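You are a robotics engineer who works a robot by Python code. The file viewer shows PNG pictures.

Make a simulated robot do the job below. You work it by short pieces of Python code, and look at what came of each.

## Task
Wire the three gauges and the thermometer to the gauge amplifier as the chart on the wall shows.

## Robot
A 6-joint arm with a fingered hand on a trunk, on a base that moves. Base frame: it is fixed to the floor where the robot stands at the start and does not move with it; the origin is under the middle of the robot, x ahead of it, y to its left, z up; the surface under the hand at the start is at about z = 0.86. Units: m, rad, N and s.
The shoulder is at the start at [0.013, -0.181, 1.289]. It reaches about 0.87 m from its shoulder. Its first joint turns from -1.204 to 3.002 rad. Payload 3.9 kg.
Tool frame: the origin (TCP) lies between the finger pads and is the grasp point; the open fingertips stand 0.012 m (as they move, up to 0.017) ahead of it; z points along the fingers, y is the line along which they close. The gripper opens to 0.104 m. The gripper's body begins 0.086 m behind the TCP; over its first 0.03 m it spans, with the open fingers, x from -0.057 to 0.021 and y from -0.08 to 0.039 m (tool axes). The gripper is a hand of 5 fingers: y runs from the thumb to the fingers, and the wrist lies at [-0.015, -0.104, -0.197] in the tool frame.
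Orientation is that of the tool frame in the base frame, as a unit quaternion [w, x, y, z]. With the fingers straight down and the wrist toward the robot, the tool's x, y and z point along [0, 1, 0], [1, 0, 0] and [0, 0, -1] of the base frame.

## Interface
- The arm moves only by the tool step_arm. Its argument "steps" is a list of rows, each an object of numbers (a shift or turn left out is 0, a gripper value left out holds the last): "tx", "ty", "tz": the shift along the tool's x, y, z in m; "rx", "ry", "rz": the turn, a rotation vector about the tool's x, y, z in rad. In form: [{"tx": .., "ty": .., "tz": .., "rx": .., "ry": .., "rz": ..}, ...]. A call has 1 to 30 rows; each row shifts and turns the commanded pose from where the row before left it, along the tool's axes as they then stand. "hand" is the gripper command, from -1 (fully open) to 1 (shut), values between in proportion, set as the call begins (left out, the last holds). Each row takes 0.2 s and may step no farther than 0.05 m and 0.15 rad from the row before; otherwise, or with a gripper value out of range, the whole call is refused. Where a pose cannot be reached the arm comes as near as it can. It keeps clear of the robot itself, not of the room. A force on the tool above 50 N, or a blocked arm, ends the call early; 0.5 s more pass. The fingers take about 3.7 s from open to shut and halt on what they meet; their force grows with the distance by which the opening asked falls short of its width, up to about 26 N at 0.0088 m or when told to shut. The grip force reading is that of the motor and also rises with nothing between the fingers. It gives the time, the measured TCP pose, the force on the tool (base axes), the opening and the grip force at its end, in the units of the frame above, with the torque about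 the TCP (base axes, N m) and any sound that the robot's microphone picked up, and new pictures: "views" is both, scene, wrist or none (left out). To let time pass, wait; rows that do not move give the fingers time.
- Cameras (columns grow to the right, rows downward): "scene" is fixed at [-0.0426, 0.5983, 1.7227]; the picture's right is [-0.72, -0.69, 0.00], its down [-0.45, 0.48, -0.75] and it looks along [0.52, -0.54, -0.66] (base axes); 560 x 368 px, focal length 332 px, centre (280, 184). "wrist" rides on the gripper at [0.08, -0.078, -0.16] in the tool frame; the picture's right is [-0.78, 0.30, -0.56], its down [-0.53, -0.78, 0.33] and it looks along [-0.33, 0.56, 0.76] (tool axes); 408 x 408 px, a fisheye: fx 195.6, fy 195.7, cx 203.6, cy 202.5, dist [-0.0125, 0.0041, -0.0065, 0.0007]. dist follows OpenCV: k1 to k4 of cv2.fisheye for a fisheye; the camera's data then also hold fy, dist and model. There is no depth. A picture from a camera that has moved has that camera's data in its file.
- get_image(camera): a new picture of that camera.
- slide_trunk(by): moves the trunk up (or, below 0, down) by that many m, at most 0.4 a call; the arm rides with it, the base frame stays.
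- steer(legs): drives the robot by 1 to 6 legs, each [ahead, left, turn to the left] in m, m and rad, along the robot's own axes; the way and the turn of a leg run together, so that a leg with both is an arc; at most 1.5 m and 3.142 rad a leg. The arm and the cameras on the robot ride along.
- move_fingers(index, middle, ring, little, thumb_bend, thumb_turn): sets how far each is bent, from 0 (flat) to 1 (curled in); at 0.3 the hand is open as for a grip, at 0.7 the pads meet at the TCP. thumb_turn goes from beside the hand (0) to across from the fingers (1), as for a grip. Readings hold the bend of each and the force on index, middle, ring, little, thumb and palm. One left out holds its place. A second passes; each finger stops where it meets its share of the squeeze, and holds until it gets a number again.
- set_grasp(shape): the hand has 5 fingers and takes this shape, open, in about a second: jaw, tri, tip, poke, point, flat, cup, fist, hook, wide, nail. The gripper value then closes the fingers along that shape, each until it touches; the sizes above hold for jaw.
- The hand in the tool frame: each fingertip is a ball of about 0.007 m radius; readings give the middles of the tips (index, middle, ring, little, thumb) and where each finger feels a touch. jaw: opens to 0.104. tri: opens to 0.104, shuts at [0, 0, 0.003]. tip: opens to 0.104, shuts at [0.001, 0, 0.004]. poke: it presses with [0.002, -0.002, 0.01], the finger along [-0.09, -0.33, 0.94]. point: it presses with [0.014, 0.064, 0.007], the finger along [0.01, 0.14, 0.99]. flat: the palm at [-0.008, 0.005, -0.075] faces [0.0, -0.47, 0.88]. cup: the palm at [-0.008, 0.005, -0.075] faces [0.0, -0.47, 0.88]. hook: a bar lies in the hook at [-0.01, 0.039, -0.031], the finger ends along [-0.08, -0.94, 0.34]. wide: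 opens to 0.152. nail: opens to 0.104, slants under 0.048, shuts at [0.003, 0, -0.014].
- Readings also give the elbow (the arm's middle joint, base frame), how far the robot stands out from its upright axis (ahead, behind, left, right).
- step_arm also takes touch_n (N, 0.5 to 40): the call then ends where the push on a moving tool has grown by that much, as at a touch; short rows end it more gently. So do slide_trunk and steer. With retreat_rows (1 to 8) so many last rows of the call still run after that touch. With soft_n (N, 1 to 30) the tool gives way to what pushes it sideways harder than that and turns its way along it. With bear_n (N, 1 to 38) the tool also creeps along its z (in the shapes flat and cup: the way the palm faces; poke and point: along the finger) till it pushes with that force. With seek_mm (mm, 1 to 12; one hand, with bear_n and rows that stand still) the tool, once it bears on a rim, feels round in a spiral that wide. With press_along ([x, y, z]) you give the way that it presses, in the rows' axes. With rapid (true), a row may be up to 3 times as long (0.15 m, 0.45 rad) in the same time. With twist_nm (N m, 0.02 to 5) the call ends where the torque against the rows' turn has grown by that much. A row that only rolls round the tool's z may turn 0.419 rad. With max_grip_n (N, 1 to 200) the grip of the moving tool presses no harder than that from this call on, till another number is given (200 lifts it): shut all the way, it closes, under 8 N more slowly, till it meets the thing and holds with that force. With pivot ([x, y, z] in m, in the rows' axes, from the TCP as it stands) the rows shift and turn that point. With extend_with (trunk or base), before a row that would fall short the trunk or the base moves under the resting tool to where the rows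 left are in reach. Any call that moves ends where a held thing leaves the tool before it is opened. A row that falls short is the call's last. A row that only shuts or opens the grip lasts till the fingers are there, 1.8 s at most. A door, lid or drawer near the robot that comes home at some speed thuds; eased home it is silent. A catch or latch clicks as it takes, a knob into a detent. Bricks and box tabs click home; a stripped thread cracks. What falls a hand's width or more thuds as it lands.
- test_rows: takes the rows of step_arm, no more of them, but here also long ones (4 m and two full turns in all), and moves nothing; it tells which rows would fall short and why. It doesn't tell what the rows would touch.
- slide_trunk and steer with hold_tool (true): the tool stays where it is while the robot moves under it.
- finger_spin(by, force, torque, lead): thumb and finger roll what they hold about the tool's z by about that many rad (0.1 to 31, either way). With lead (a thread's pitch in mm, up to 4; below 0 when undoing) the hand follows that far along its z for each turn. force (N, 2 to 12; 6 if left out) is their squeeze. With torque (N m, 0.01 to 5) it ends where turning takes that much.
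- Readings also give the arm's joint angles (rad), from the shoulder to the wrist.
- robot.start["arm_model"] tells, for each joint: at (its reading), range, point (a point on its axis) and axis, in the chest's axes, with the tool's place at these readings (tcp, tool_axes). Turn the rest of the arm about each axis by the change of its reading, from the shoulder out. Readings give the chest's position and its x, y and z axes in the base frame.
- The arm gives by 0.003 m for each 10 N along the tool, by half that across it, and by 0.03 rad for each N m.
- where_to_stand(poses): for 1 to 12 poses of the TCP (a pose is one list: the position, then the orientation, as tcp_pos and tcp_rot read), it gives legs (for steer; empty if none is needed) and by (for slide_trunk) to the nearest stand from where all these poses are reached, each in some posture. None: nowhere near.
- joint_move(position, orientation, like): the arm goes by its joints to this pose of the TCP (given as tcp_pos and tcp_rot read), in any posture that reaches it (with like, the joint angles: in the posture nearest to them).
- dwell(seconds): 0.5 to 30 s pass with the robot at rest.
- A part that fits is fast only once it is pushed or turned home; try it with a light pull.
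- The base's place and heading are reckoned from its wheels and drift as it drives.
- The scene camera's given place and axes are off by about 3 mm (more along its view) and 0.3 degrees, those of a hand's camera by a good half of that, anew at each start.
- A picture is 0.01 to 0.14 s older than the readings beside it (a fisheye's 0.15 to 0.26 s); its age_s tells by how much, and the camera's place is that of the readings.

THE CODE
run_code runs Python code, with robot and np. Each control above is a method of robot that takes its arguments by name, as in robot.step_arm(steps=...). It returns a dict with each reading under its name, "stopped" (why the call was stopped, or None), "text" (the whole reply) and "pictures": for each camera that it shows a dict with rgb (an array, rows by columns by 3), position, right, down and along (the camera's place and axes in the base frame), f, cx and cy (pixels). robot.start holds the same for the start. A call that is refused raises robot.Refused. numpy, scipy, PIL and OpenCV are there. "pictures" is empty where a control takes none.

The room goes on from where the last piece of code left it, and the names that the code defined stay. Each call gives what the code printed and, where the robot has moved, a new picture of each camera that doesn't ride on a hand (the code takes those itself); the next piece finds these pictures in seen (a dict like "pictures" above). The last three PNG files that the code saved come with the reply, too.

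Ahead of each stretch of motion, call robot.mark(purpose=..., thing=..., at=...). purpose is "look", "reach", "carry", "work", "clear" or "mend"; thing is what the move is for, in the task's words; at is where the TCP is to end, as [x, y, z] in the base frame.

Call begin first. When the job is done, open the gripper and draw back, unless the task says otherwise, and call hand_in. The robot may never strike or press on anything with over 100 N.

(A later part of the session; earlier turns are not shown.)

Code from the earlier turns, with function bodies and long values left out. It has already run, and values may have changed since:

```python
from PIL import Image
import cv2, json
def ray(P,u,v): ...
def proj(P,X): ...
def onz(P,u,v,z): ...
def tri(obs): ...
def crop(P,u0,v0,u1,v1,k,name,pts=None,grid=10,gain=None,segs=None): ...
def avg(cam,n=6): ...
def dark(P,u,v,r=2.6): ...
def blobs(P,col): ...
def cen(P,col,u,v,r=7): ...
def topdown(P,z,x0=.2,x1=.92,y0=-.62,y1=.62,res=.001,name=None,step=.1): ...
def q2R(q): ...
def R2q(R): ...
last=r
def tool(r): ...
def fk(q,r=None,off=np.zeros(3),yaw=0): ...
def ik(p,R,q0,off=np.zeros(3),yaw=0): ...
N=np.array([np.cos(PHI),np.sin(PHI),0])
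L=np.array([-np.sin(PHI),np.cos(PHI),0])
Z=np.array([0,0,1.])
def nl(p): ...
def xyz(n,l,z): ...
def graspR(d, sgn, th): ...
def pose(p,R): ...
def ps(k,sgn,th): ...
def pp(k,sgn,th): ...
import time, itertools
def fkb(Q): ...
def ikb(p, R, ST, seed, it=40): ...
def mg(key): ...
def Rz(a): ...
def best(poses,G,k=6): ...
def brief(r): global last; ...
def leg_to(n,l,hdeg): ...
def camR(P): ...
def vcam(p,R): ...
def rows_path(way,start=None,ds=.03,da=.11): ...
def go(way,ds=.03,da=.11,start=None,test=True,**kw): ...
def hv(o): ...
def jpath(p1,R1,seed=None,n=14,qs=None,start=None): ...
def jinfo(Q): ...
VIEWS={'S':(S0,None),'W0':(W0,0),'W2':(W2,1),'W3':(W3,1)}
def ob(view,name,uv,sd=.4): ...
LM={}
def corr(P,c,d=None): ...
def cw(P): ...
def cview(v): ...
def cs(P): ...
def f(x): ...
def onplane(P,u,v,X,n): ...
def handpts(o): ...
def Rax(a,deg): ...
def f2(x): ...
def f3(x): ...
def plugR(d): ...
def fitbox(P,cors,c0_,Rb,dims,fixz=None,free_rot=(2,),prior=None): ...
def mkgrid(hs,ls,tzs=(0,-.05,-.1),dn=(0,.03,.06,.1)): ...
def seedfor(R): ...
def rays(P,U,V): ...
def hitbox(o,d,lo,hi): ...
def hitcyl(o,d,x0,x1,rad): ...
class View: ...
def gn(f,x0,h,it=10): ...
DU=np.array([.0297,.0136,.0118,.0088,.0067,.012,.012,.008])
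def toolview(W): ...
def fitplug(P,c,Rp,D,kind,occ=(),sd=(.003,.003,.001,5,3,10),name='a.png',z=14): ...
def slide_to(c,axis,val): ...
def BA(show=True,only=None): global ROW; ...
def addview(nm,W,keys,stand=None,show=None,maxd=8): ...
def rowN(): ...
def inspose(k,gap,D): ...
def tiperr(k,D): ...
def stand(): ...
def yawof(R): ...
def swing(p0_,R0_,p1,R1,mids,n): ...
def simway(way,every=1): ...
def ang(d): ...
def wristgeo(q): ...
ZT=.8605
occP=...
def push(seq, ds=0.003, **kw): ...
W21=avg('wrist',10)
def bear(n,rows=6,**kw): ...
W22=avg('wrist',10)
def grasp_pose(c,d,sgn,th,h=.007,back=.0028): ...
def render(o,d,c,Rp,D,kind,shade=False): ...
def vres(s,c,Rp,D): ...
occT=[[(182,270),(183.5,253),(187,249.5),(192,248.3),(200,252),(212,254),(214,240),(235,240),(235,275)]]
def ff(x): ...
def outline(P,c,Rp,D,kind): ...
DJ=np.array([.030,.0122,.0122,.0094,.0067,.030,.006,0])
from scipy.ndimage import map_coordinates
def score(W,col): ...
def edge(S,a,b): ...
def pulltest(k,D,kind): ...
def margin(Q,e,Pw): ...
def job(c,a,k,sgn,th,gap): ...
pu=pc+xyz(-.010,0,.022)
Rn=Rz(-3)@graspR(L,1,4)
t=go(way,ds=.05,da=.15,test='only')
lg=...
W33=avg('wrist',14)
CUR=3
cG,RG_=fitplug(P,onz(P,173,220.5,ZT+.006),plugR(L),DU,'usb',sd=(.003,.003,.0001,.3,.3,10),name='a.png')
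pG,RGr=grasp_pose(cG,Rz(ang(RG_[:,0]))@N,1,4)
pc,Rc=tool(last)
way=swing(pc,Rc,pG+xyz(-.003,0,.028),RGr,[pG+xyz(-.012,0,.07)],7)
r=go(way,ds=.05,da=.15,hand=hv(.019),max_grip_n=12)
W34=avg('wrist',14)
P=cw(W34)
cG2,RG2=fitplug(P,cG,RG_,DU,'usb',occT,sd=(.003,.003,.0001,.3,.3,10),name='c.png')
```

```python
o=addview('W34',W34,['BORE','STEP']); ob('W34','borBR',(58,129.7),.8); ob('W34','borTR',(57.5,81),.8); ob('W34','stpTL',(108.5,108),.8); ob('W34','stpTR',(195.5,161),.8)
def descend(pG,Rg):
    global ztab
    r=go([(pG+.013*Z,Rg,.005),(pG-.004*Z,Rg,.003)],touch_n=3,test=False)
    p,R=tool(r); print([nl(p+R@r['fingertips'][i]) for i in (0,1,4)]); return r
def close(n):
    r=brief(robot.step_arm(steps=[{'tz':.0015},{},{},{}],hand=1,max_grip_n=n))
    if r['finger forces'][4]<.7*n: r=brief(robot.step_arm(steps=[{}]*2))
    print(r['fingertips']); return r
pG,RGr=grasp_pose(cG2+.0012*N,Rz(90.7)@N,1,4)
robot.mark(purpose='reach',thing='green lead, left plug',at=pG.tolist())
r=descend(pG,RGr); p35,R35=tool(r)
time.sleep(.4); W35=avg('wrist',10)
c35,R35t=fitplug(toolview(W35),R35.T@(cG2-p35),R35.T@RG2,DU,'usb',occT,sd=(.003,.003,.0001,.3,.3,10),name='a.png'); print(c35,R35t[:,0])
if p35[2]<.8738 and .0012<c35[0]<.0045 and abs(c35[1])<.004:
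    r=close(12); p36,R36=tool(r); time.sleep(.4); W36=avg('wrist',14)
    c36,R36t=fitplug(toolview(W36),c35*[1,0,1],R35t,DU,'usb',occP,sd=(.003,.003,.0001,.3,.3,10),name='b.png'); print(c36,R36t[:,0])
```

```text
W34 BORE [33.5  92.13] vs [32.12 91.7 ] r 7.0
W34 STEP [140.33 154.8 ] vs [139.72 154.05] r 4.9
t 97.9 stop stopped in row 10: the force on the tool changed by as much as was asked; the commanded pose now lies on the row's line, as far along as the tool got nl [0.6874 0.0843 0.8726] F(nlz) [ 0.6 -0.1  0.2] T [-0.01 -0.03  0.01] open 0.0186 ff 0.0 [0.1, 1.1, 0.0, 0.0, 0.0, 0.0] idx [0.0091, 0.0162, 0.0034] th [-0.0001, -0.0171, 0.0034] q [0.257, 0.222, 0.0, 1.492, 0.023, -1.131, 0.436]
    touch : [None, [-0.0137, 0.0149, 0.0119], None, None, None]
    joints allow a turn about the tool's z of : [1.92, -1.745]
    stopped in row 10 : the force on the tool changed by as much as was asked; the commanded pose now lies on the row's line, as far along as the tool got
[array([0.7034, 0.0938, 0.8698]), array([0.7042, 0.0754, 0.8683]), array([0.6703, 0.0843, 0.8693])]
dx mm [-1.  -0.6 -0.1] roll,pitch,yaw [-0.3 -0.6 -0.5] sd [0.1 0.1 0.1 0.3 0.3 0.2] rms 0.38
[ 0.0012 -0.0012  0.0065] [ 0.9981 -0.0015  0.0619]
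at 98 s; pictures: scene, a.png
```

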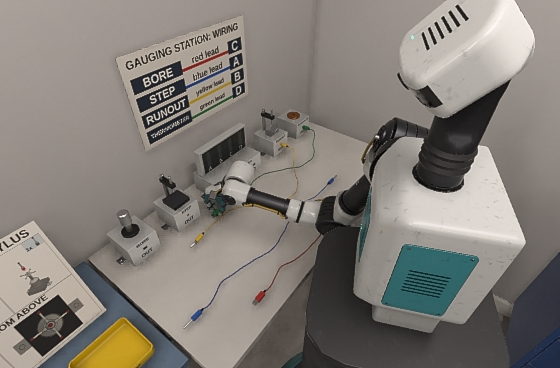

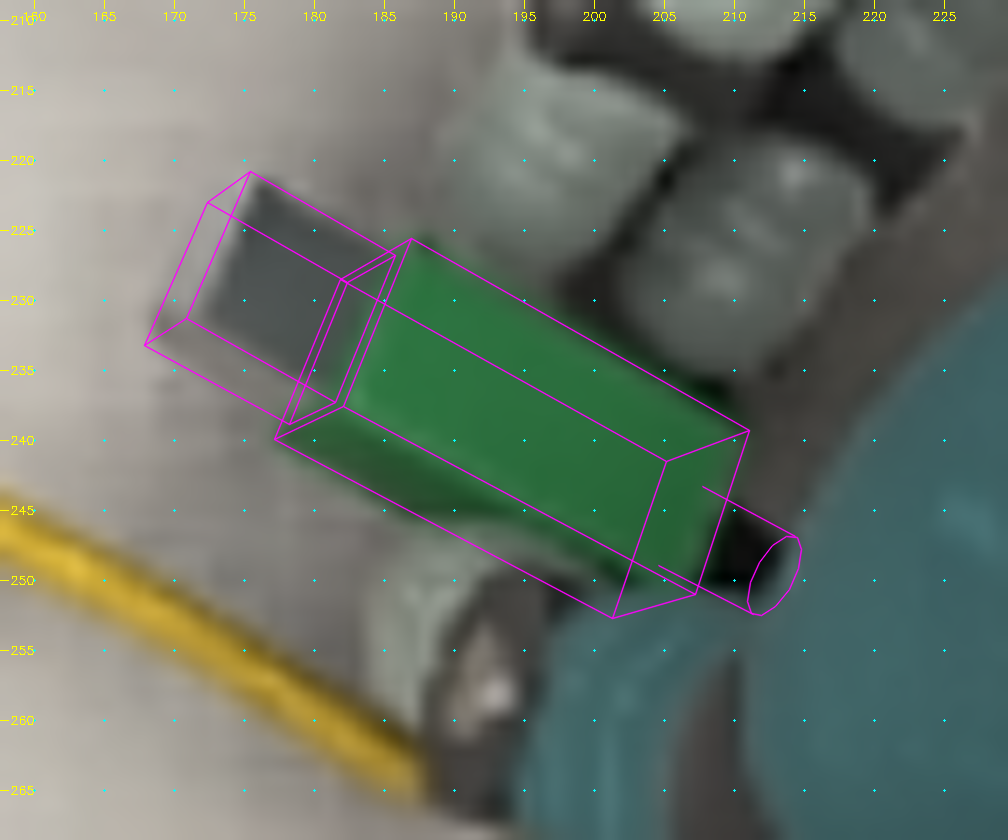

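```python
def close(n,tx=0,ty=0):
    r=brief(robot.step_arm(steps=[{'tz':.001,'tx':tx,'ty':ty},{},{},{}],hand=1,max_grip_n=n))
    if r['finger forces'][4]<.7*n: r=brief(robot.step_arm(steps=[{}]*2))
    print(r['fingertips']); return r
r=close(12,tx=-.002); p36,R36=tool(r); time.sleep(.4); W36=avg('wrist',14)
c36,R36t=fitplug(toolview(W36),np.array([.003,0,.006]),R36.T@RG2,DU,'usb',occP,sd=(.003,.003,.0001,.3,.3,10),name='b.png'); print(c36,R36t[:,0])
BA(only=['D'])
cP,RP=c36,R36t; pB,RB=inspose('D',.012,DU)
for yw,c in [(45,(.66,-.08,.92)),(60,(.655,-.12,.92)),(75,(.655,-.145,.915)),(90,(.65,-.165,.912)),(90,(.63,-.165,.912))]:
    P=cw(vcam(xyz(*c),Rz(-yw)@R36)); print(yw,c,proj(P,[LM[k] for k in 'ABCD']).round(0).tolist(),nl(P['position']))
```

```text
t 99.2 stop None nl [0.6874 0.0814 0.8726] F(nlz) [0.2 0.1 2.4] T [-0.05 -0.02  0.01] open 0.0125 ff 11.9 [5.6, 8.5, 0.0, 0.0, 11.5, 0.0] idx [0.0091, 0.0137, 0.0044] th [0.0004, -0.0119, 0.0015] q [0.257, 0.225, 0.0, 1.489, 0.026, -1.127, 0.436]
    mean force : [0.63, 0.46, 2.53]
    touch : [[0.0093, 0.008, 0.004], [-0.0099, 0.0078, 0.0046], None, None, [-0.0006, -0.0076, 0.0036]]
    joints allow a turn about the tool's z of : [1.92, -1.745]
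[[0.0091, 0.0137, 0.0044], [-0.0093, 0.0123, 0.0026], [-0.0243, -0.0073, -0.0613], [-0.0361, -0.0073, -0.067], [0.0004, -0.0119, 0.0015]]
dx mm [-1.8 -0.3 -0.1] roll,pitch,yaw [ 0.  -0.2 -2.6] sd [0.1 0.1 0.1 0.3 0.3 0.4] rms 0.35
[0.0012 0.0003 0.0059] [0.9969 0.0349 0.0701]
W0 {'thBL': (-0.8, 1.5)}
W7 {'RUN': (-0.0, -0.5), 'D': (-0.0, 0.9)}
W10 {'runBL': (-1.2, 1.6)}
W16 {'thTL': (1.7, -0.7)}
W24 {'knob': (0.1, 1.4)}
W28 {'runBR': (-2.1, -1.9)}
W33 {'stpTR': (-0.6, 1.5)}
mount [ 0.0014  0.0001 -0.0006 -0.0034  0.0025 -0.0032] [0.0004 0.0004 0.0006 0.0015 0.0012 0.0015] row 0.64 [0.7279 0.9056] table z 0.8632
D [ 0.7298 -0.1649  0.9057] [1.3 1.2 0.6]
45 (0.66, -0.08, 0.92) [[101.0, 195.0], [151.0, 186.0], [193.0, 179.0], [226.0, 174.0]] [0.6533 0.0226 1.0851]
60 (0.655, -0.12, 0.92) [[53.0, 235.0], [102.0, 208.0], [148.0, 186.0], [185.0, 169.0]] [ 0.675  -0.0191  1.0851]
75 (0.655, -0.145, 0.915) [[39.0, 296.0], [77.0, 253.0], [118.0, 211.0], [155.0, 178.0]] [ 0.7005 -0.0527  1.0801]
90 (0.65, -0.165, 0.912) [[54.0, 356.0], [72.0, 305.0], [98.0, 249.0], [127.0, 198.0]] [ 0.7178 -0.0877  1.0771]
90 (0.63, -0.165, 0.912) [[33.0, 344.0], [51.0, 292.0], [79.0, 236.0], [109.0, 187.0]] [ 0.6978 -0.0877  1.0771]
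at 99 s; pictures: scene, b.png
```

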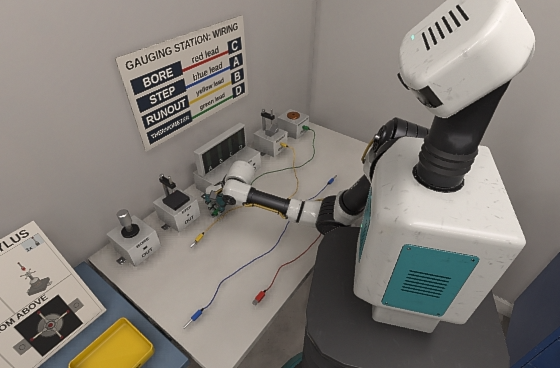

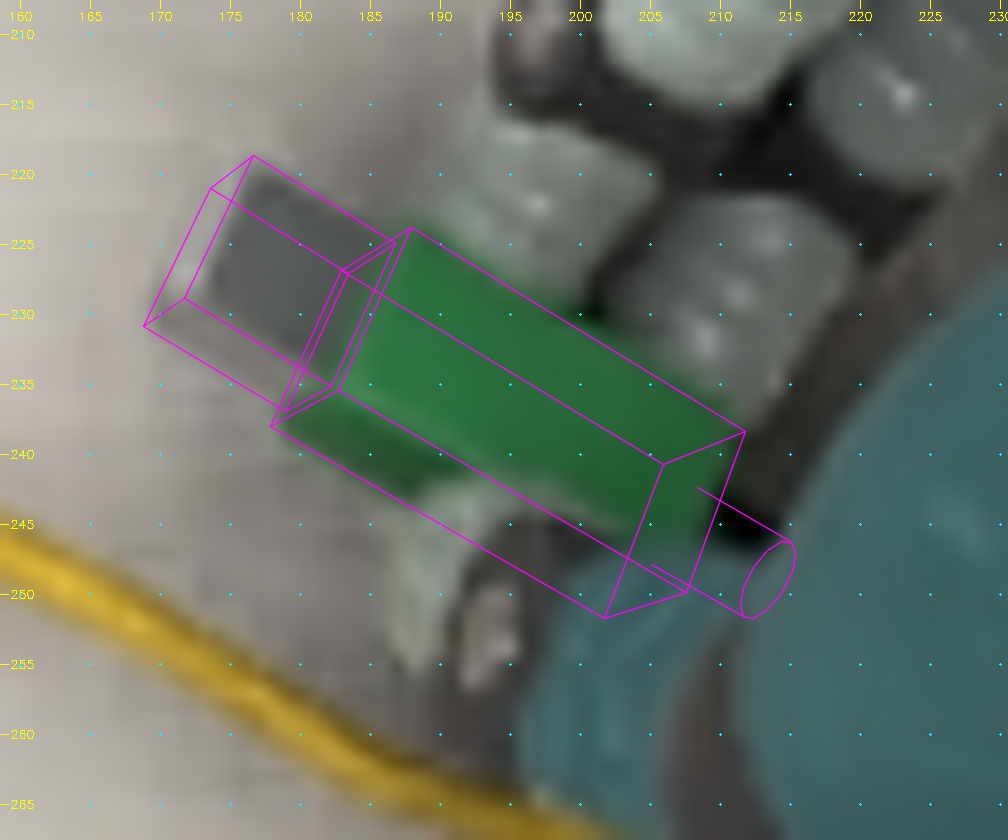

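```python
robot.mark(purpose='carry',thing='green lead, plug to amplifier socket D',at=inspose('D',-.012,DU)[0].tolist())
pu=p36+xyz(-.003,0,.016)
way=[(pu,R36,.009)]+swing(pu,R36,xyz(.658,-.128,.917),Rz(27)@RB,[xyz(.65,.08,.925),xyz(.635,-.04,.925)],13)
t=go(way,ds=.05,da=.15,test='only')
if 'every row' in t['text']:
    r=go(way,ds=.05,da=.15,test=False); print(r['fingertips'])
    time.sleep(.4); W37=avg('wrist',16)
    crop(W37,0,0,408,408,3,'a.png',grid=20,pts=proj(cw(W37),[LM[k] for k in ['A','B','C','D','ampBR','ampTR']]))
    c37,R37t=fitplug(toolview(W37),cP,RP,DU,'usb',occP,sd=(.003,.003,.0001,1,.3,10),name='b.png'); print(c37,R37t[:,0])
```

```text
15 rows; every row is in reach
fingertips at the last pose, as now bent (base frame): [[0.684, -0.057, 0.912], [0.669, -0.068, 0.912], [0.641, -0.064, 0.974], [0.632, -0.071, 0.98], [0.661, -0.042, 0.913]]
t 102.7 stop None nl [ 0.6587 -0.1263  0.9158] F(nlz) [-0.5  0.2 -0.1] T [ 0.01 -0.01  0.02] open 0.0117 ff 11.5 [5.6, 5.3, 0.1, 0.1, 10.9, 0.1] idx [0.008, 0.0127, 0.0042] th [-0.001, -0.0123, 0.003] q [0.136, 0.55, 0.0, 1.571, -0.08, -1.56, 1.45]
    touch : [[0.0077, 0.008, 0.0032], [-0.0083, 0.0078, 0.0043], None, None, [0.0001, -0.0074, 0.0031]]
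    joints allow a turn about the tool's z of : [1.745, -2.967]
[[0.008, 0.0127, 0.0042], [-0.0082, 0.0119, 0.0043], [-0.0251, -0.0043, -0.066], [-0.038, -0.0055, -0.0715], [-0.001, -0.0123, 0.003]]
dx mm [ 0.4 -0.4 -0.2] roll,pitch,yaw [ 3.4 -1.7  1.4] sd [0.1 0.1 0.1 0.6 0.3 0.2] rms 0.44
[0.0016 0.0007 0.0061] [0.9991 0.0113 0.0406]
at 103 s; pictures: scene, a.png, b.png
```

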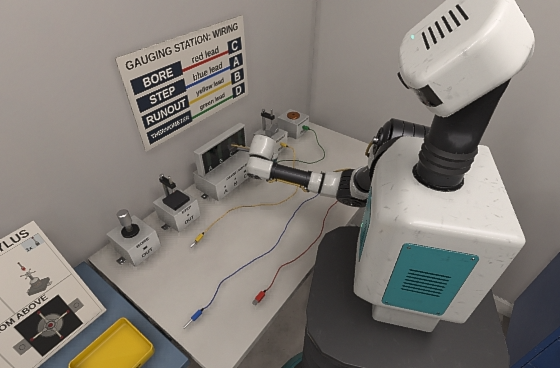

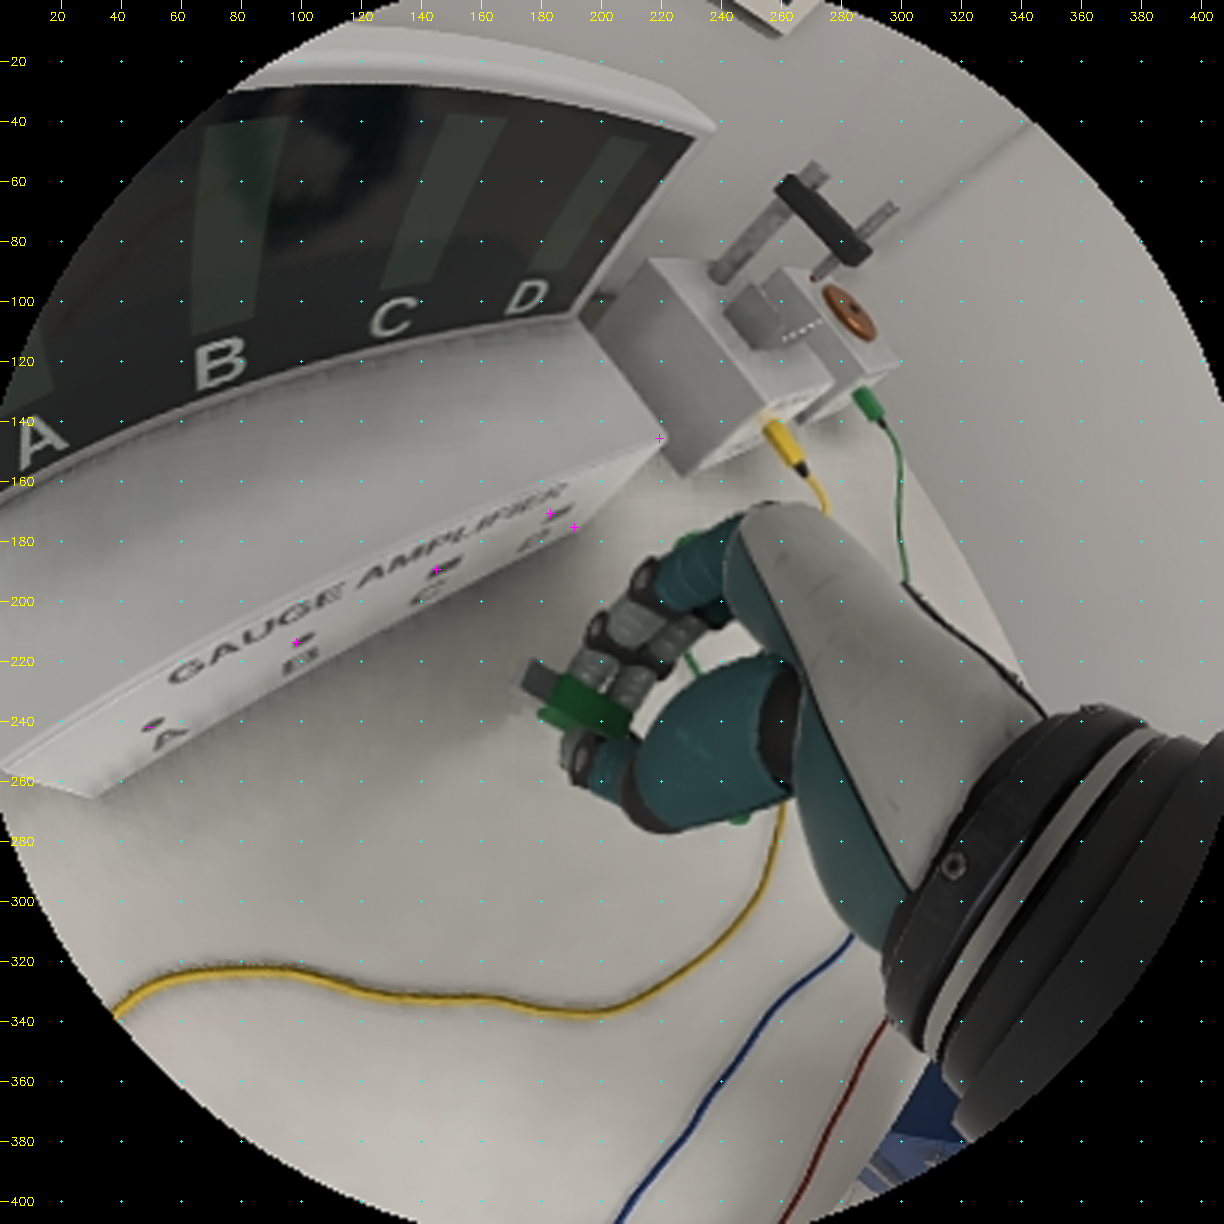

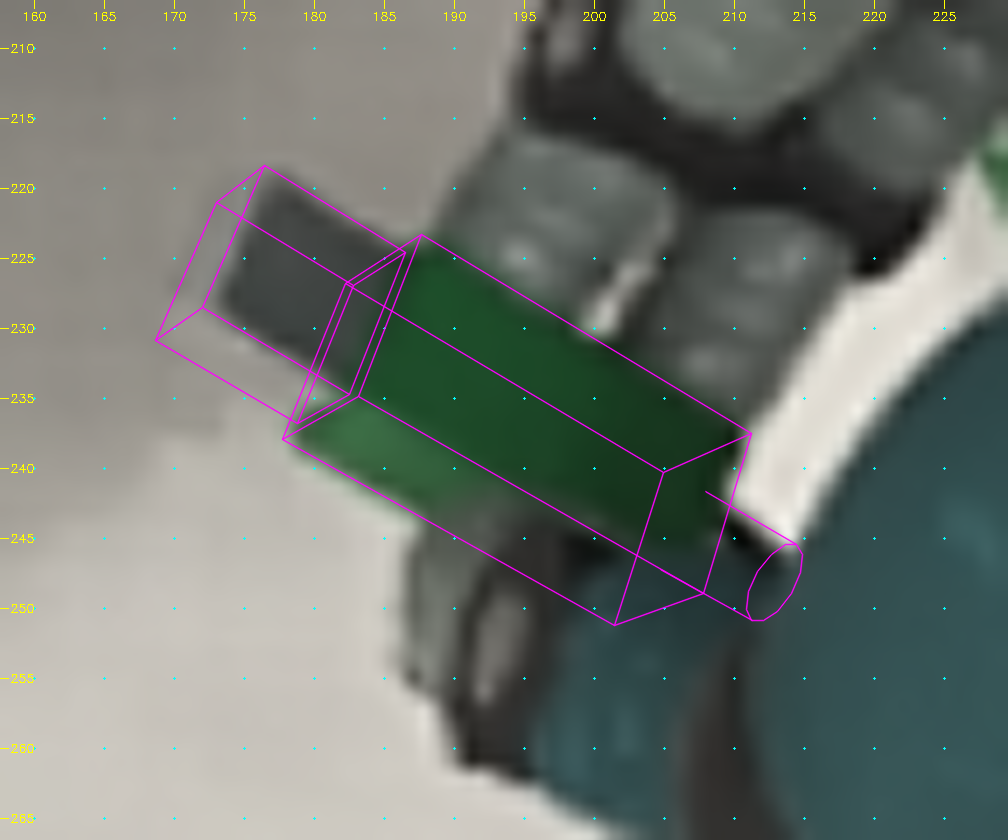

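```python
def addview(nm,W,keys):
    VIEWS[nm]=(W,CUR); P=cw(W); g=W['rgb'].mean(2); out={}; F=plugR(rowN()); tiles=[]
    for k in keys:
        if isinstance(k,tuple): k,uv=k; X=onplane(P,*uv,LM[k],rowN())
        else: X=LM[k].copy()
        a,b=np.meshgrid(np.arange(.014,-.0141,-.00025),np.arange(.012,-.0121,-.00025)); hw=(.0105,.009) if k in('C','D','TH','BORE') else (.008,.008)
        for _ in range(5):
            uv=proj(P,X+np.outer(a.ravel(),F[:,1])+np.outer(b.ravel(),Z)); I=map_coordinates(g,[uv[:,1],uv[:,0]],order=1).reshape(a.shape)
            m=(np.abs(a)<hw[0])&(np.abs(b)<hw[1]); d=np.median(I[~m])-I; w=np.clip(d-.3*d[m].max(),0,.5*d[m].max())*m
            X=X+F[:,1]*(w*a).sum()/w.sum()+Z*(w*b).sum()/w.sum()
        q=proj(P,X); ob(nm,k,q,.25); out[k]=q; print(nm,k,q.round(2),'vs',proj(P,LM[k]).round(2)); I[48,56]=255; tiles.append(I)
    Image.fromarray(cv2.resize(np.clip(np.concatenate(tiles,1)*1.3,0,255).astype(np.uint8),None,fx=2,fy=2)).save('t.png')
    return out
o=addview('W37',W37,[('A',(51,240.8)),('B',(101,212.3)),('C',(147.7,188.7)),('D',(185.3,170.7))]); ob('W37','ampTR',(221.5,145.8),.8); ob('W37','runBL',(227.3,158.5),.8)
BA(only=['A','B','C','D'])
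c37,R37t=fitplug(toolview(W37),cP,RP,DU,'usb',occP,sd=(.003,.003,.0001,.3,.1,10),name='b.png'); cP,RP=c37,R37t
pB,RB=inspose('D',.012,DU); pA,_=inspose('D',.022,DU)
r=go([(pA,RB,.012),(pB,RB,.005)],test=False); print(r['fingertips'])
time.sleep(.4); W38=avg('wrist',16)
cP,RP=fitplug(toolview(W38),cP,RP,DU,'usb',occP,sd=(.003,.003,.0001,.3,.1,10),name='b.png'); e=tiperr('D',DU)
crop(W38,60,110,260,310,6,'a.png',pts=proj(cw(W38),[LM[k] for k in ['C','D','ampTR']]))
```

```text
W37 A [ 50.54 241.15] vs [ 49.26 241.9 ]
W37 B [100.83 212.76] vs [ 98.39 213.56]
W37 C [147.8  188.77] vs [144.87 189.21]
W37 D [185.61 170.92] vs [182.98 170.81]
W0 {'thBL': (-0.8, 1.5)}
W7 {'RUN': (-0.0, -0.5), 'D': (-0.0, 0.9)}
W10 {'runBL': (-1.2, 1.6)}
W16 {'thTL': (1.8, -0.8)}
W28 {'runBR': (-2.1, -2.0)}
W33 {'stpTR': (-0.7, 1.5)}
mount [ 0.0014  0.0003 -0.0008 -0.0029  0.0026 -0.0029] [0.0004 0.0004 0.0006 0.0014 0.0012 0.0013] row 0.45 [0.7273 0.9056] table z 0.8632
A [ 0.7276 -0.002   0.9054] [0.5 0.5 0.7]
B [ 0.7278 -0.0575  0.9056] [0.5 0.5 0.6]
C [ 0.7281 -0.1127  0.9058] [0.5 0.6 0.6]
D [ 0.7285 -0.1674  0.9058] [0.6 0.6 0.6]
dx mm [ 0.2 -0.3 -0.2] roll,pitch,yaw [ 0.6 -0.1  0.1] sd [0.1 0.1 0.1 0.3 0.1 0.2] rms 0.47
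t 104.9 stop None nl [ 0.6882 -0.168   0.912 ] F(nlz) [ 0.2 -0.  -0.7] T [-0.01 -0.01 -0.02] open 0.0117 ff 12.2 [5.5, 5.3, 0.0, 0.0, 10.9, 0.0] idx [0.008, 0.0127, 0.0042] th [-0.001, -0.0123, 0.003] q [0.415, 0.499, 0.0, 1.152, -0.211, -1.655, 1.728]
    touch : [[0.0079, 0.0082, 0.0031], [-0.0078, 0.0078, 0.0039], None, None, [-0.0005, -0.0067, 0.0029]]
    joints allow a turn about the tool's z of : [0.698, -2.967]
[[0.008, 0.0127, 0.0042], [-0.0082, 0.0119, 0.0043], [-0.0251, -0.0043, -0.066], [-0.038, -0.0055, -0.0715], [-0.001, -0.0123, 0.003]]
dx mm [ 0.5 -0.  -0. ] roll,pitch,yaw [0.4 0.  0.2] sd [0.1 0.1 0.1 0.3 0.1 0.2] rms 0.47
tip in socket frame mm [-11.1  -0.9   0.2] angles [ 0.  -0.2  0.3]
at 105 s; pictures: scene, t.png, b.png, a.png
```

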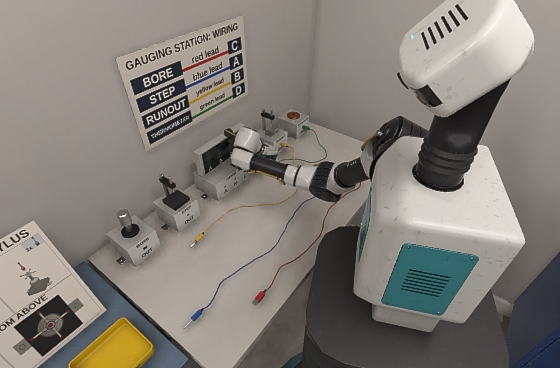

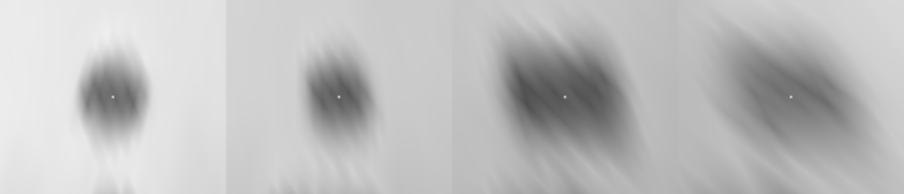

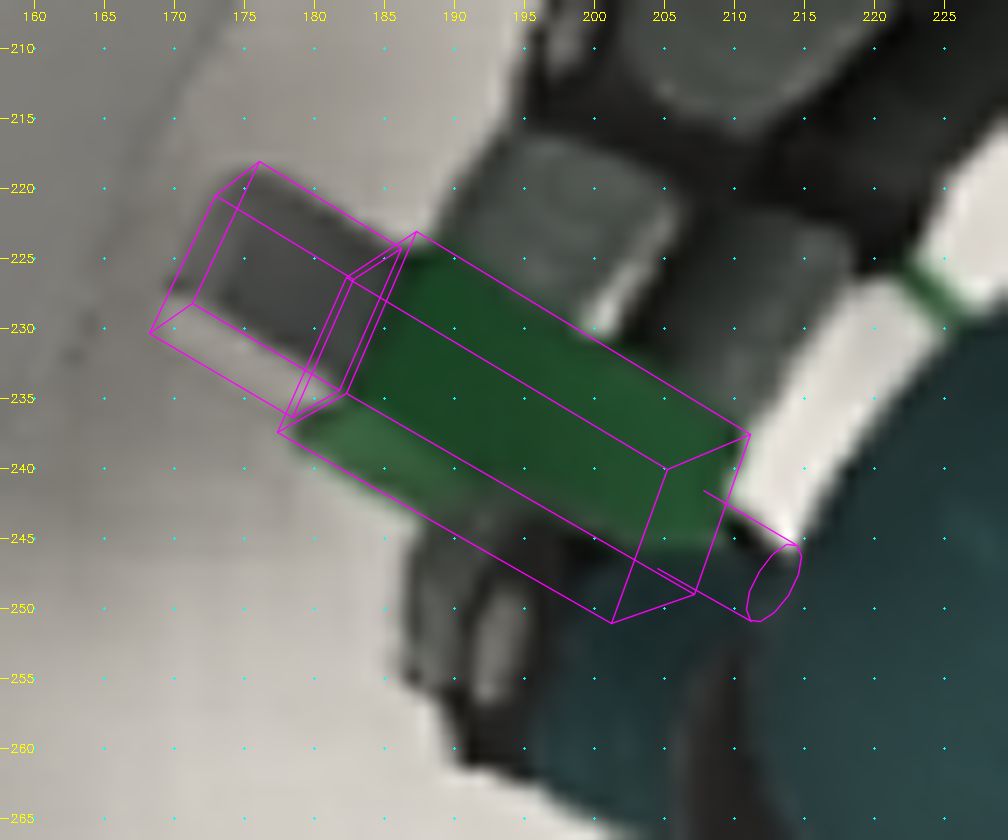

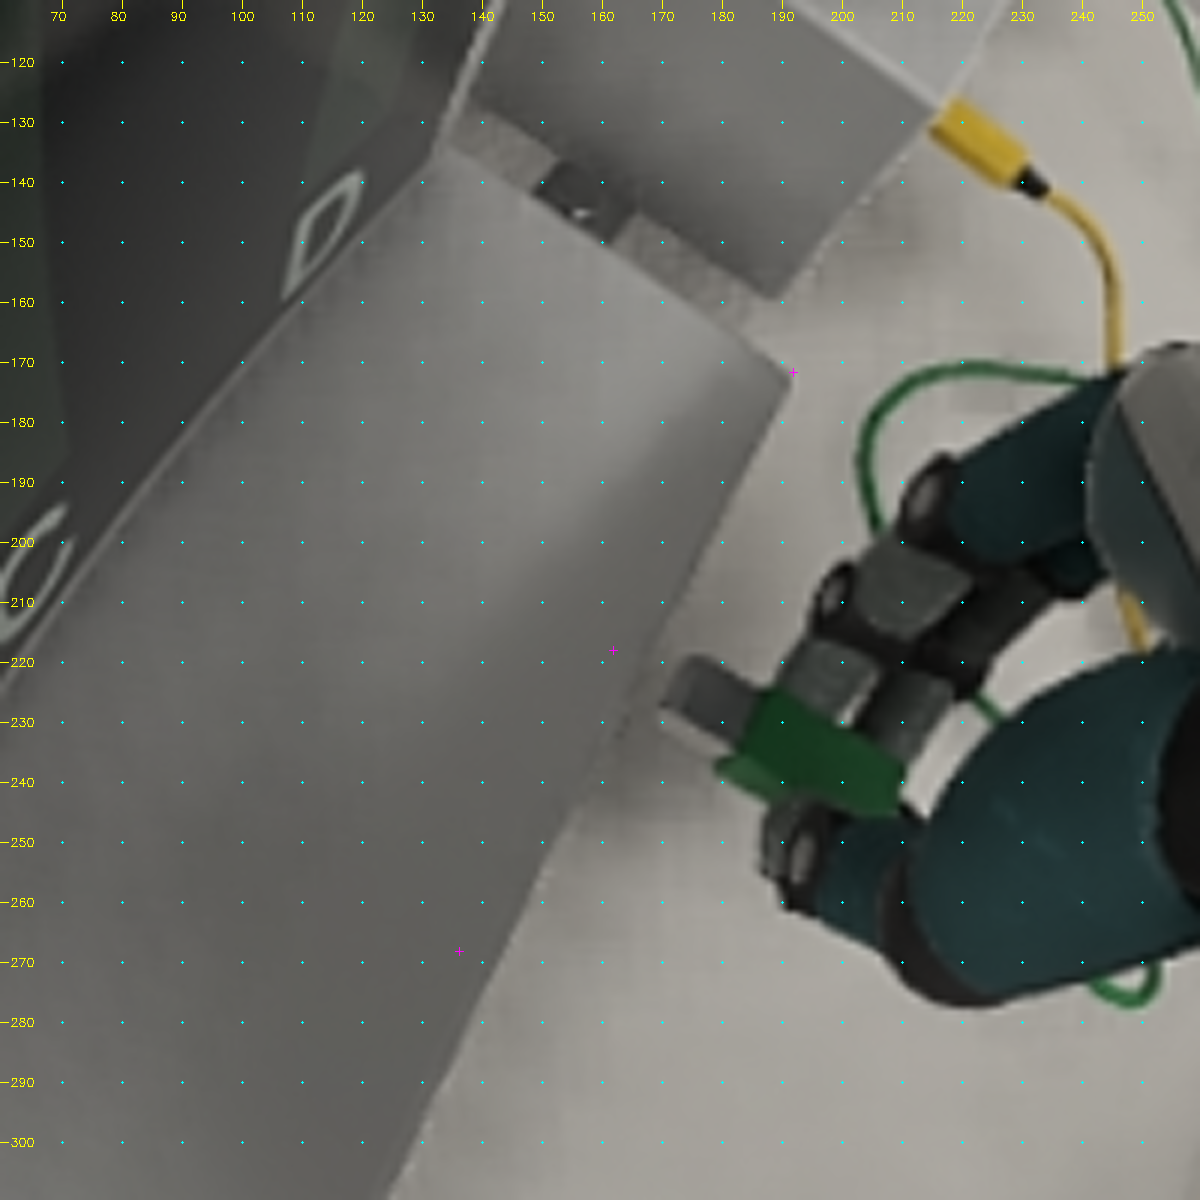

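```python
def insert(k,D,kind,e,depth,rows):
    r=push([(.005,-e[1]*.8,-e[2]*.8),(depth-e[0],-e[1]*.8,-e[2]*.8)],ds=.003,touch_n=5); e=tiperr(k,D); print(r['fingertips'])
    return r,e
robot.mark(purpose='work',thing='green lead, plug into amplifier socket D',at=inspose('D',-.012,DU)[0].tolist())
r,e=insert('D',DU,'usb',e,.005,8)
fn=np.array(r['force'])@rowN()
if r['stopped'] is None and e[0]>.003 and fn>-3.5:
    r=bear(21,11,max_grip_n=18,hand=1); e=tiperr('D',DU); print(r['fingertips'])
time.sleep(.4); W39=avg('wrist',10); crop(W39,160,205,232,265,14,'b.png',gain=(0,200),grid=5,segs=outline(cw(W39),LM['D']-rowN()*.015,plugR(rowN()),DU,'usb'))
```

```text
t 106.6 stop None nl [ 0.7046 -0.1677  0.9112] F(nlz) [-2.9 -0.4 -0.3] T [-0.02  0.02 -0.02] open 0.0116 ff 12.2 [5.0, 5.7, 0.1, 0.0, 10.9, 0.0] idx [0.008, 0.0127, 0.0042] th [-0.001, -0.0123, 0.003] q [0.485, 0.485, 0.0, 1.049, -0.241, -1.613, 1.712]
    touch : [[0.0082, 0.0075, 0.0032], [-0.0073, 0.0084, 0.0034], None, None, [-0.0005, -0.0065, 0.0035]]
    joints allow a turn about the tool's z of : [0.524, -2.793]
tip in socket frame mm [ 5.3 -0.8 -0.8] angles [0.  0.1 0.3]
[[0.008, 0.0127, 0.0042], [-0.0082, 0.0119, 0.0043], [-0.0251, -0.0043, -0.066], [-0.038, -0.0055, -0.0715], [-0.001, -0.0123, 0.003]]
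t 109.1 stop None nl [ 0.714  -0.1692  0.9103] F(nlz) [-18.5   2.2   2.2] T [ 0.03 -0.06 -0.19] open 0.0099 ff 18.1 [13.3, 8.4, 0.0, 0.0, 19.3, 0.0] idx [0.0072, 0.0112, 0.003] th [-0.0062, -0.0118, 0.0017] q [0.569, 0.471, 0.0, 0.913, -0.272, -1.559, 1.707]
    mean force : [-12.14, -1.14, 0.68]
    touch : [[0.0068, 0.0066, 0.0032], [-0.0089, 0.0076, 0.0027], None, None, [-0.0058, -0.0078, 0.0017]]
    joints allow a turn about the tool's z of : [0.349, -2.618]
tip in socket frame mm [14.6 -2.6 -1.8] angles [-0.1  0.4 -0.3]
[[0.0072, 0.0112, 0.003], [-0.009, 0.0115, 0.0027], [-0.0251, -0.0043, -0.066], [-0.038, -0.0055, -0.0715], [-0.0062, -0.0118, 0.0017]]
at 109 s; pictures: scene, b.png
```

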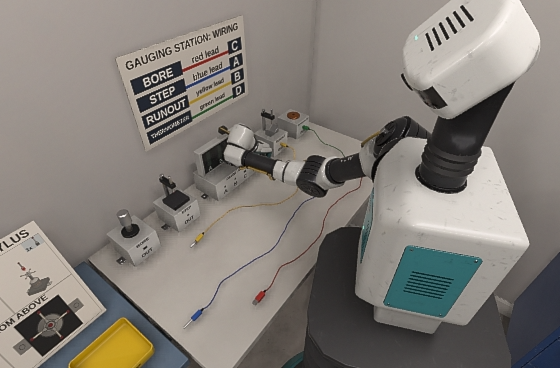

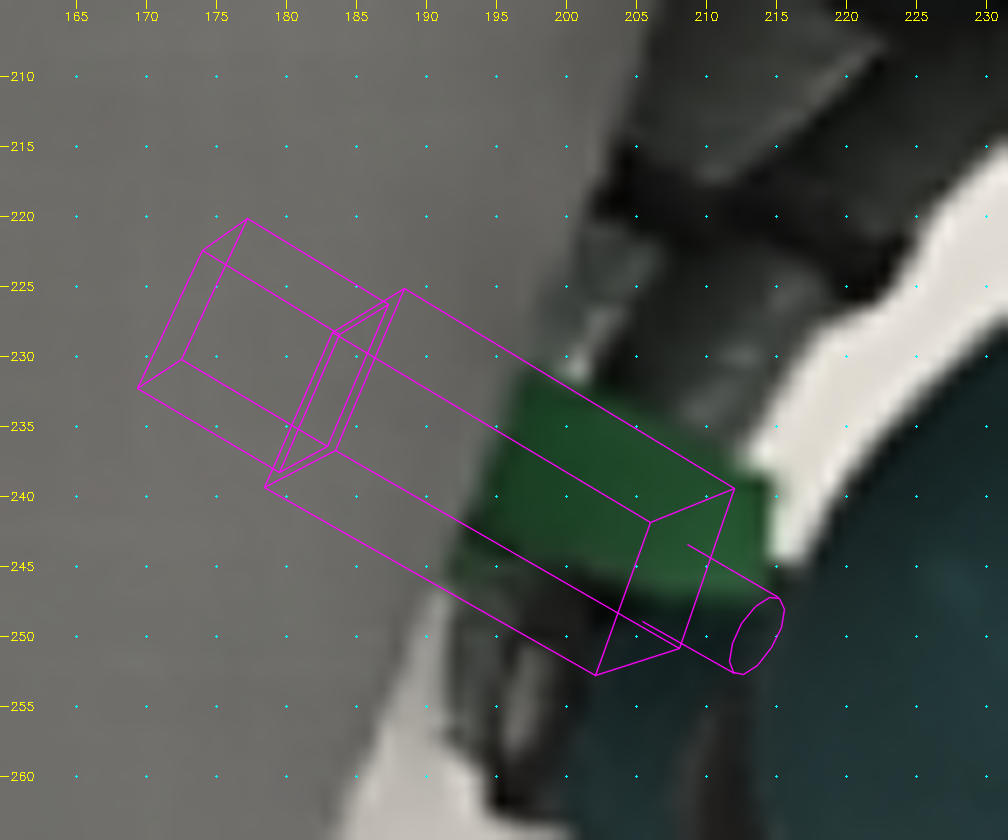

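```python
robot.mark(purpose='mend',thing='green lead, plug into amplifier socket D',at=inspose('D',-.010,DU)[0].tolist())
r=push([(-.010,0,0)],ds=.0035)
r=brief(robot.step_arm(steps=[{}],hand=hv(.018)))
time.sleep(.4); W40=avg('wrist',10); p40,R40=tool(r)
occA=[[(150,195),(205,200),(197,222),(188,245),(186,262),(150,262)],[(183,262),(184,250),(190,246),(197,248),(203,251),(212,251),(214,243),(218,234),(230,222),(240,270),(183,270)]]
c40,R40p=fitplug(cw(W40),LM['D']-rowN()*.018,plugR(rowN()),DU,'usb',occA,sd=(.004,.003,.0001,.3,.3,10),name='b.png'); print(nl(c40-LM['D']),R40.T@(c40-p40))
```

```text
t 109.9 stop None nl [ 0.7127 -0.1689  0.9114] F(nlz) [-2.3 -1.8  0.7] T [-0.04 -0.02 -0.05] open 0.0098 ff 17.5 [9.1, 9.1, 0.0, 0.1, 16.4, 0.0] idx [0.0072, 0.0108, 0.0032] th [-0.0042, -0.0121, 0.0023] q [0.531, 0.478, 0.0, 0.979, -0.255, -1.581, 1.71]
    touch : [[0.0063, 0.0072, 0.0034], [-0.0094, 0.0084, 0.0028], None, None, [-0.0041, -0.0072, 0.0035]]
    joints allow a turn about the tool's z of : [0.524, -2.618]
t 110.7 stop None nl [ 0.7122 -0.1666  0.9122] F(nlz) [-0.8  0.2  0.1] T [-0.01  0.01  0.01] open 0.0172 ff 0.0 [1.3, 0.1, 0.1, 0.1, 0.1, 0.0] idx [0.0075, 0.0152, 0.0038] th [-0.005, -0.0169, 0.0035] q [0.531, 0.478, 0.0, 0.981, -0.253, -1.581, 1.709]
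    mean force : [-1.5, -1.18, 0.29]
    touch : [[0.017, 0.0281, -0.0172], None, None, None, None]
    joints allow a turn about the tool's z of : [0.524, -2.618]
dx mm [-1.8 -0.1 -0. ] roll,pitch,yaw [ 0.1 -0.   3.1] sd [0.1 0.1 0.1 0.3 0.3 0.6] rms 0.6
[-0.0198 -0.0003 -0.    ] [-0.004   0.0009  0.0061]
at 111 s; pictures: scene, b.png
```

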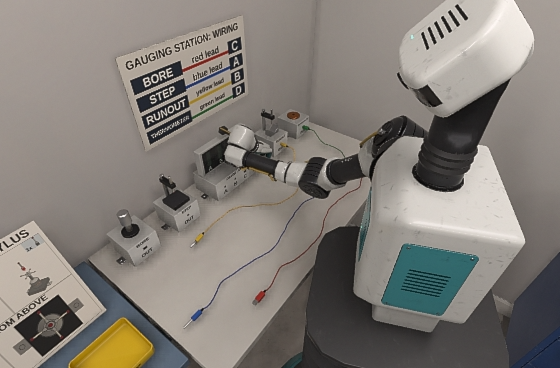

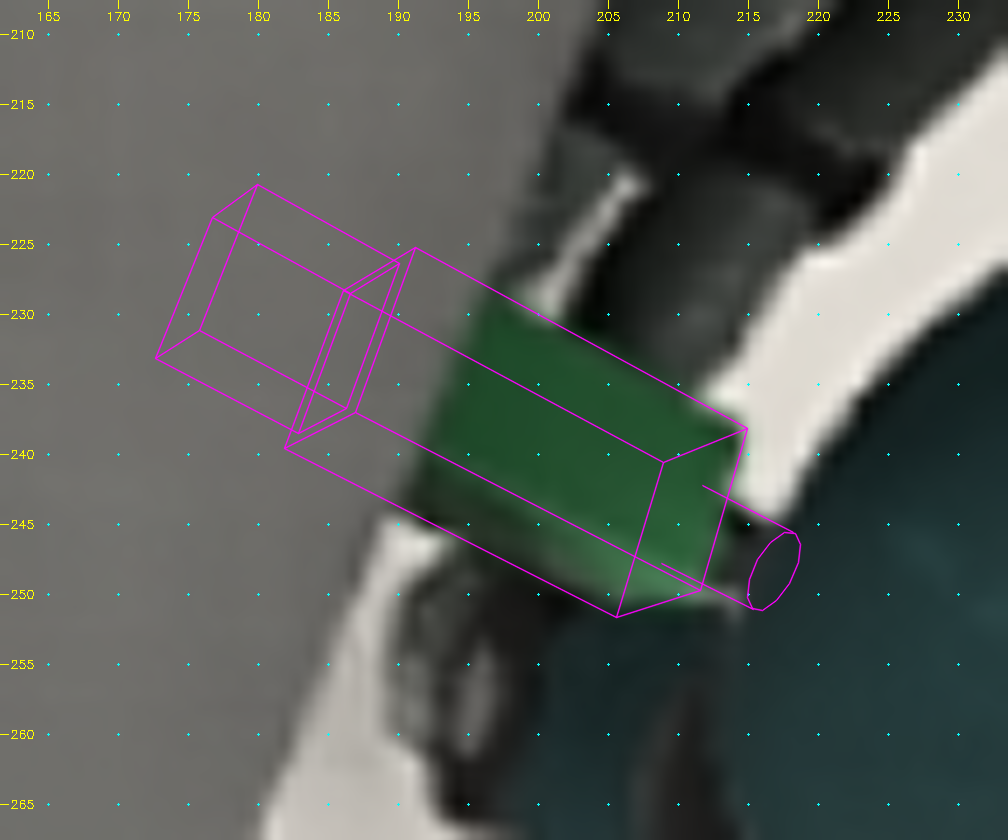

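```python
Rn=graspR(Rz(1)@rowN(),1,10); pn=c40-Rn@np.array([.0042,0,.0045])
r=go([(pn,Rn,.004)],da=.06,test=False)
r=brief(robot.step_arm(steps=[{}]*3,hand=1,max_grip_n=24)); print(r['fingertips'])
time.sleep(.4); W41=avg('wrist',10); p41,R41=tool(r)
print(R41.T@(c40-p41)); crop(W41,160,205,232,265,14,'b.png',gain=(0,200),grid=5,segs=outline(cw(W41),c40,R40p,DU,'usb'))
```

```text
t 111.8 stop None nl [ 0.7031 -0.1683  0.9094] F(nlz) [0.2 0.3 0.4] T [ 0.01 -0.03 -0.01] open 0.0186 ff 0.0 [0.0, 0.0, 0.0, 0.0, 0.1, 0.0] idx [0.0075, 0.0152, 0.0038] th [-0.0027, -0.017, 0.0033] q [0.398, 0.503, 0.0, 1.155, -0.213, -1.573, 1.813]
    joints allow a turn about the tool's z of : [0.873, -2.967]
t 113.2 stop None nl [ 0.7028 -0.1672  0.9079] F(nlz) [ 0.3  0.1 -0.1] T [0.   0.01 0.02] open 0.0114 ff 23.9 [10.3, 10.7, 0.0, 0.1, 21.7, 0.1] idx [0.0078, 0.011, 0.0026] th [-0.0008, -0.0116, 0.0015] q [0.4, 0.501, 0.0, 1.152, -0.215, -1.571, 1.813]
    mean force : [-0.04, -0.13, -0.01]
    touch : [[0.0085, 0.0074, 0.0028], [-0.0092, 0.0083, 0.0041], None, None, [0.0004, -0.0079, 0.0026]]
    joints allow a turn about the tool's z of : [0.873, -2.967]
[[0.0078, 0.011, 0.0026], [-0.0095, 0.0123, 0.0033], [-0.0253, -0.0061, -0.0629], [-0.0351, -0.007, -0.0677], [-0.0008, -0.0116, 0.0015]]
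[0.0054 0.0006 0.0031]
at 113 s; pictures: scene, b.png
```

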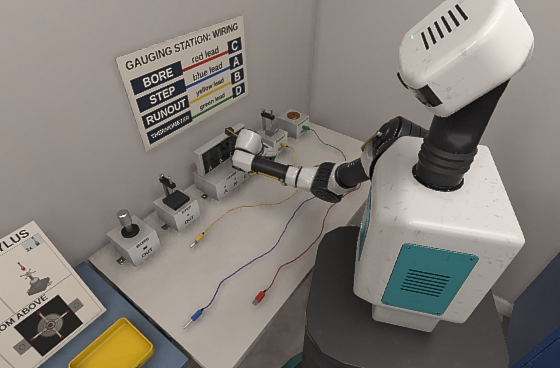

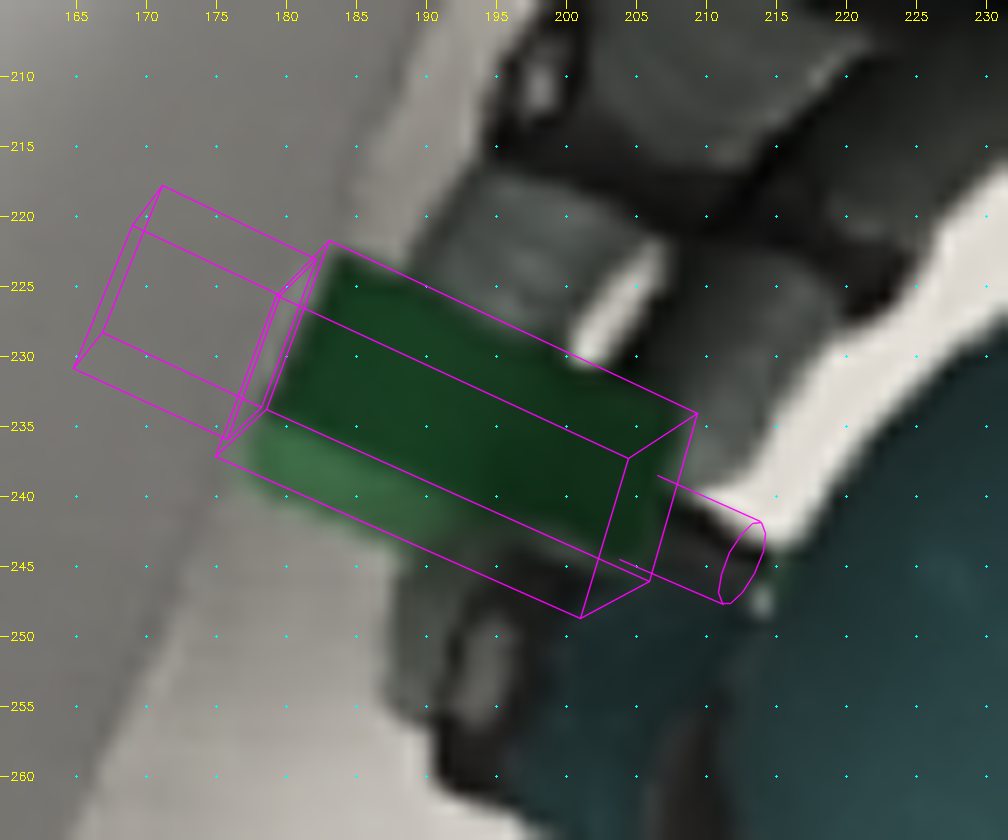

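```python
robot.mark(purpose='work',thing='green lead, plug into amplifier socket D',at=(p41+rowN()*.005).tolist())
r=bear(22,11); print(r['fingertips'])
time.sleep(.4); W42=avg('wrist',10); crop(W42,160,205,232,265,14,'b.png',gain=(0,200),grid=5,segs=outline(cw(W42),LM['D']-rowN()*.015,plugR(rowN()),DU,'usb'))
```

```text
t 115.7 stop None nl [ 0.7124 -0.1697  0.9085] F(nlz) [-19.7   1.7   1.5] T [ 0.02  0.07 -0.15] open 0.0099 ff 24.0 [10.9, 10.6, 0.0, 0.0, 24.7, 0.0] idx [0.0079, 0.0098, 0.0032] th [-0.0079, -0.0132, 0.0006] q [0.475, 0.489, 0.0, 1.035, -0.239, -1.532, 1.799]
    mean force : [-15.14, -0.55, 0.77]
    touch : [[0.0075, 0.0064, 0.003], [-0.0102, 0.0077, 0.0028], None, None, [-0.0076, -0.0079, 0.0014]]
    joints allow a turn about the tool's z of : [0.698, -2.793]
[[0.0079, 0.0098, 0.0032], [-0.0102, 0.0107, 0.003], [-0.0244, -0.0049, -0.0653], [-0.0373, -0.0048, -0.0711], [-0.0079, -0.0132, 0.0006]]
at 116 s; pictures: scene, b.png
```

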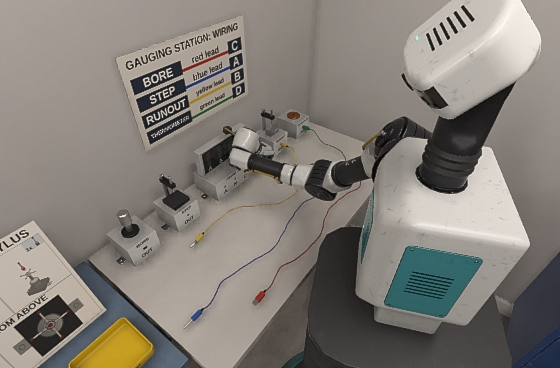

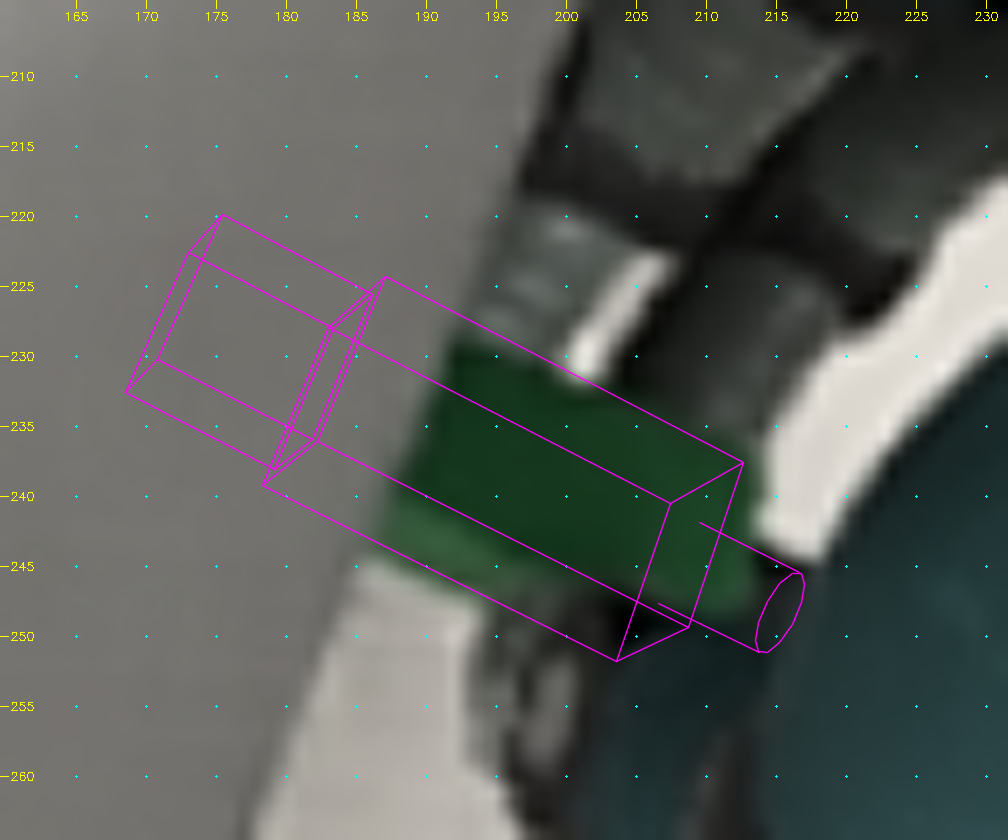

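```python
def standoff(W,col,k,rear,ed):
    P=cw(W); S=score(W,col); Lm=score(W,'lum')
    b=[edge(S,*x) for x in rear]; a=[edge(Lm,*x) for x in ed]
    A=[onz(P,*u,.940) for u in a]; B=[onz(P,*u,.9113) for u in b]
    print(np.round(a,1).tolist(),np.round(b,1).tolist(),'rear to face mm',round((np.mean(A,0)-np.mean(B,0))@rowN()*1000,1))
standoff(W22,'green','TH',[((209,240),(215,243))],[((192,231),(198,234))])
standoff(W21,'green','TH',[((209,240),(215,243))],[((187,228),(194,231.5))])
standoff(W39,'green','D',[((211,240),(217,243))],[((192,233),(198,236))])
standoff(W40,'green','D',[((211,239),(217,242))],[((191,233),(197,236))])
standoff(W42,'green','D',[((210,238.5),(217,241.5))],[((187,232),(193,235))])
```

```text
[[194.8, 232.4]] [[212.1, 241.6]] rear to face mm 30.9
[[190.6, 229.8]] [[212.1, 241.5]] rear to face mm 35.0
[[195.5, 234.7]] [[214.7, 241.8]] rear to face mm 34.1
[[193.5, 234.3]] [[214.1, 240.6]] rear to face mm 34.2
[[189.9, 233.5]] [[213.7, 240.1]] rear to face mm 32.7
at 116 s; pictures: none, as the robot has not moved
```

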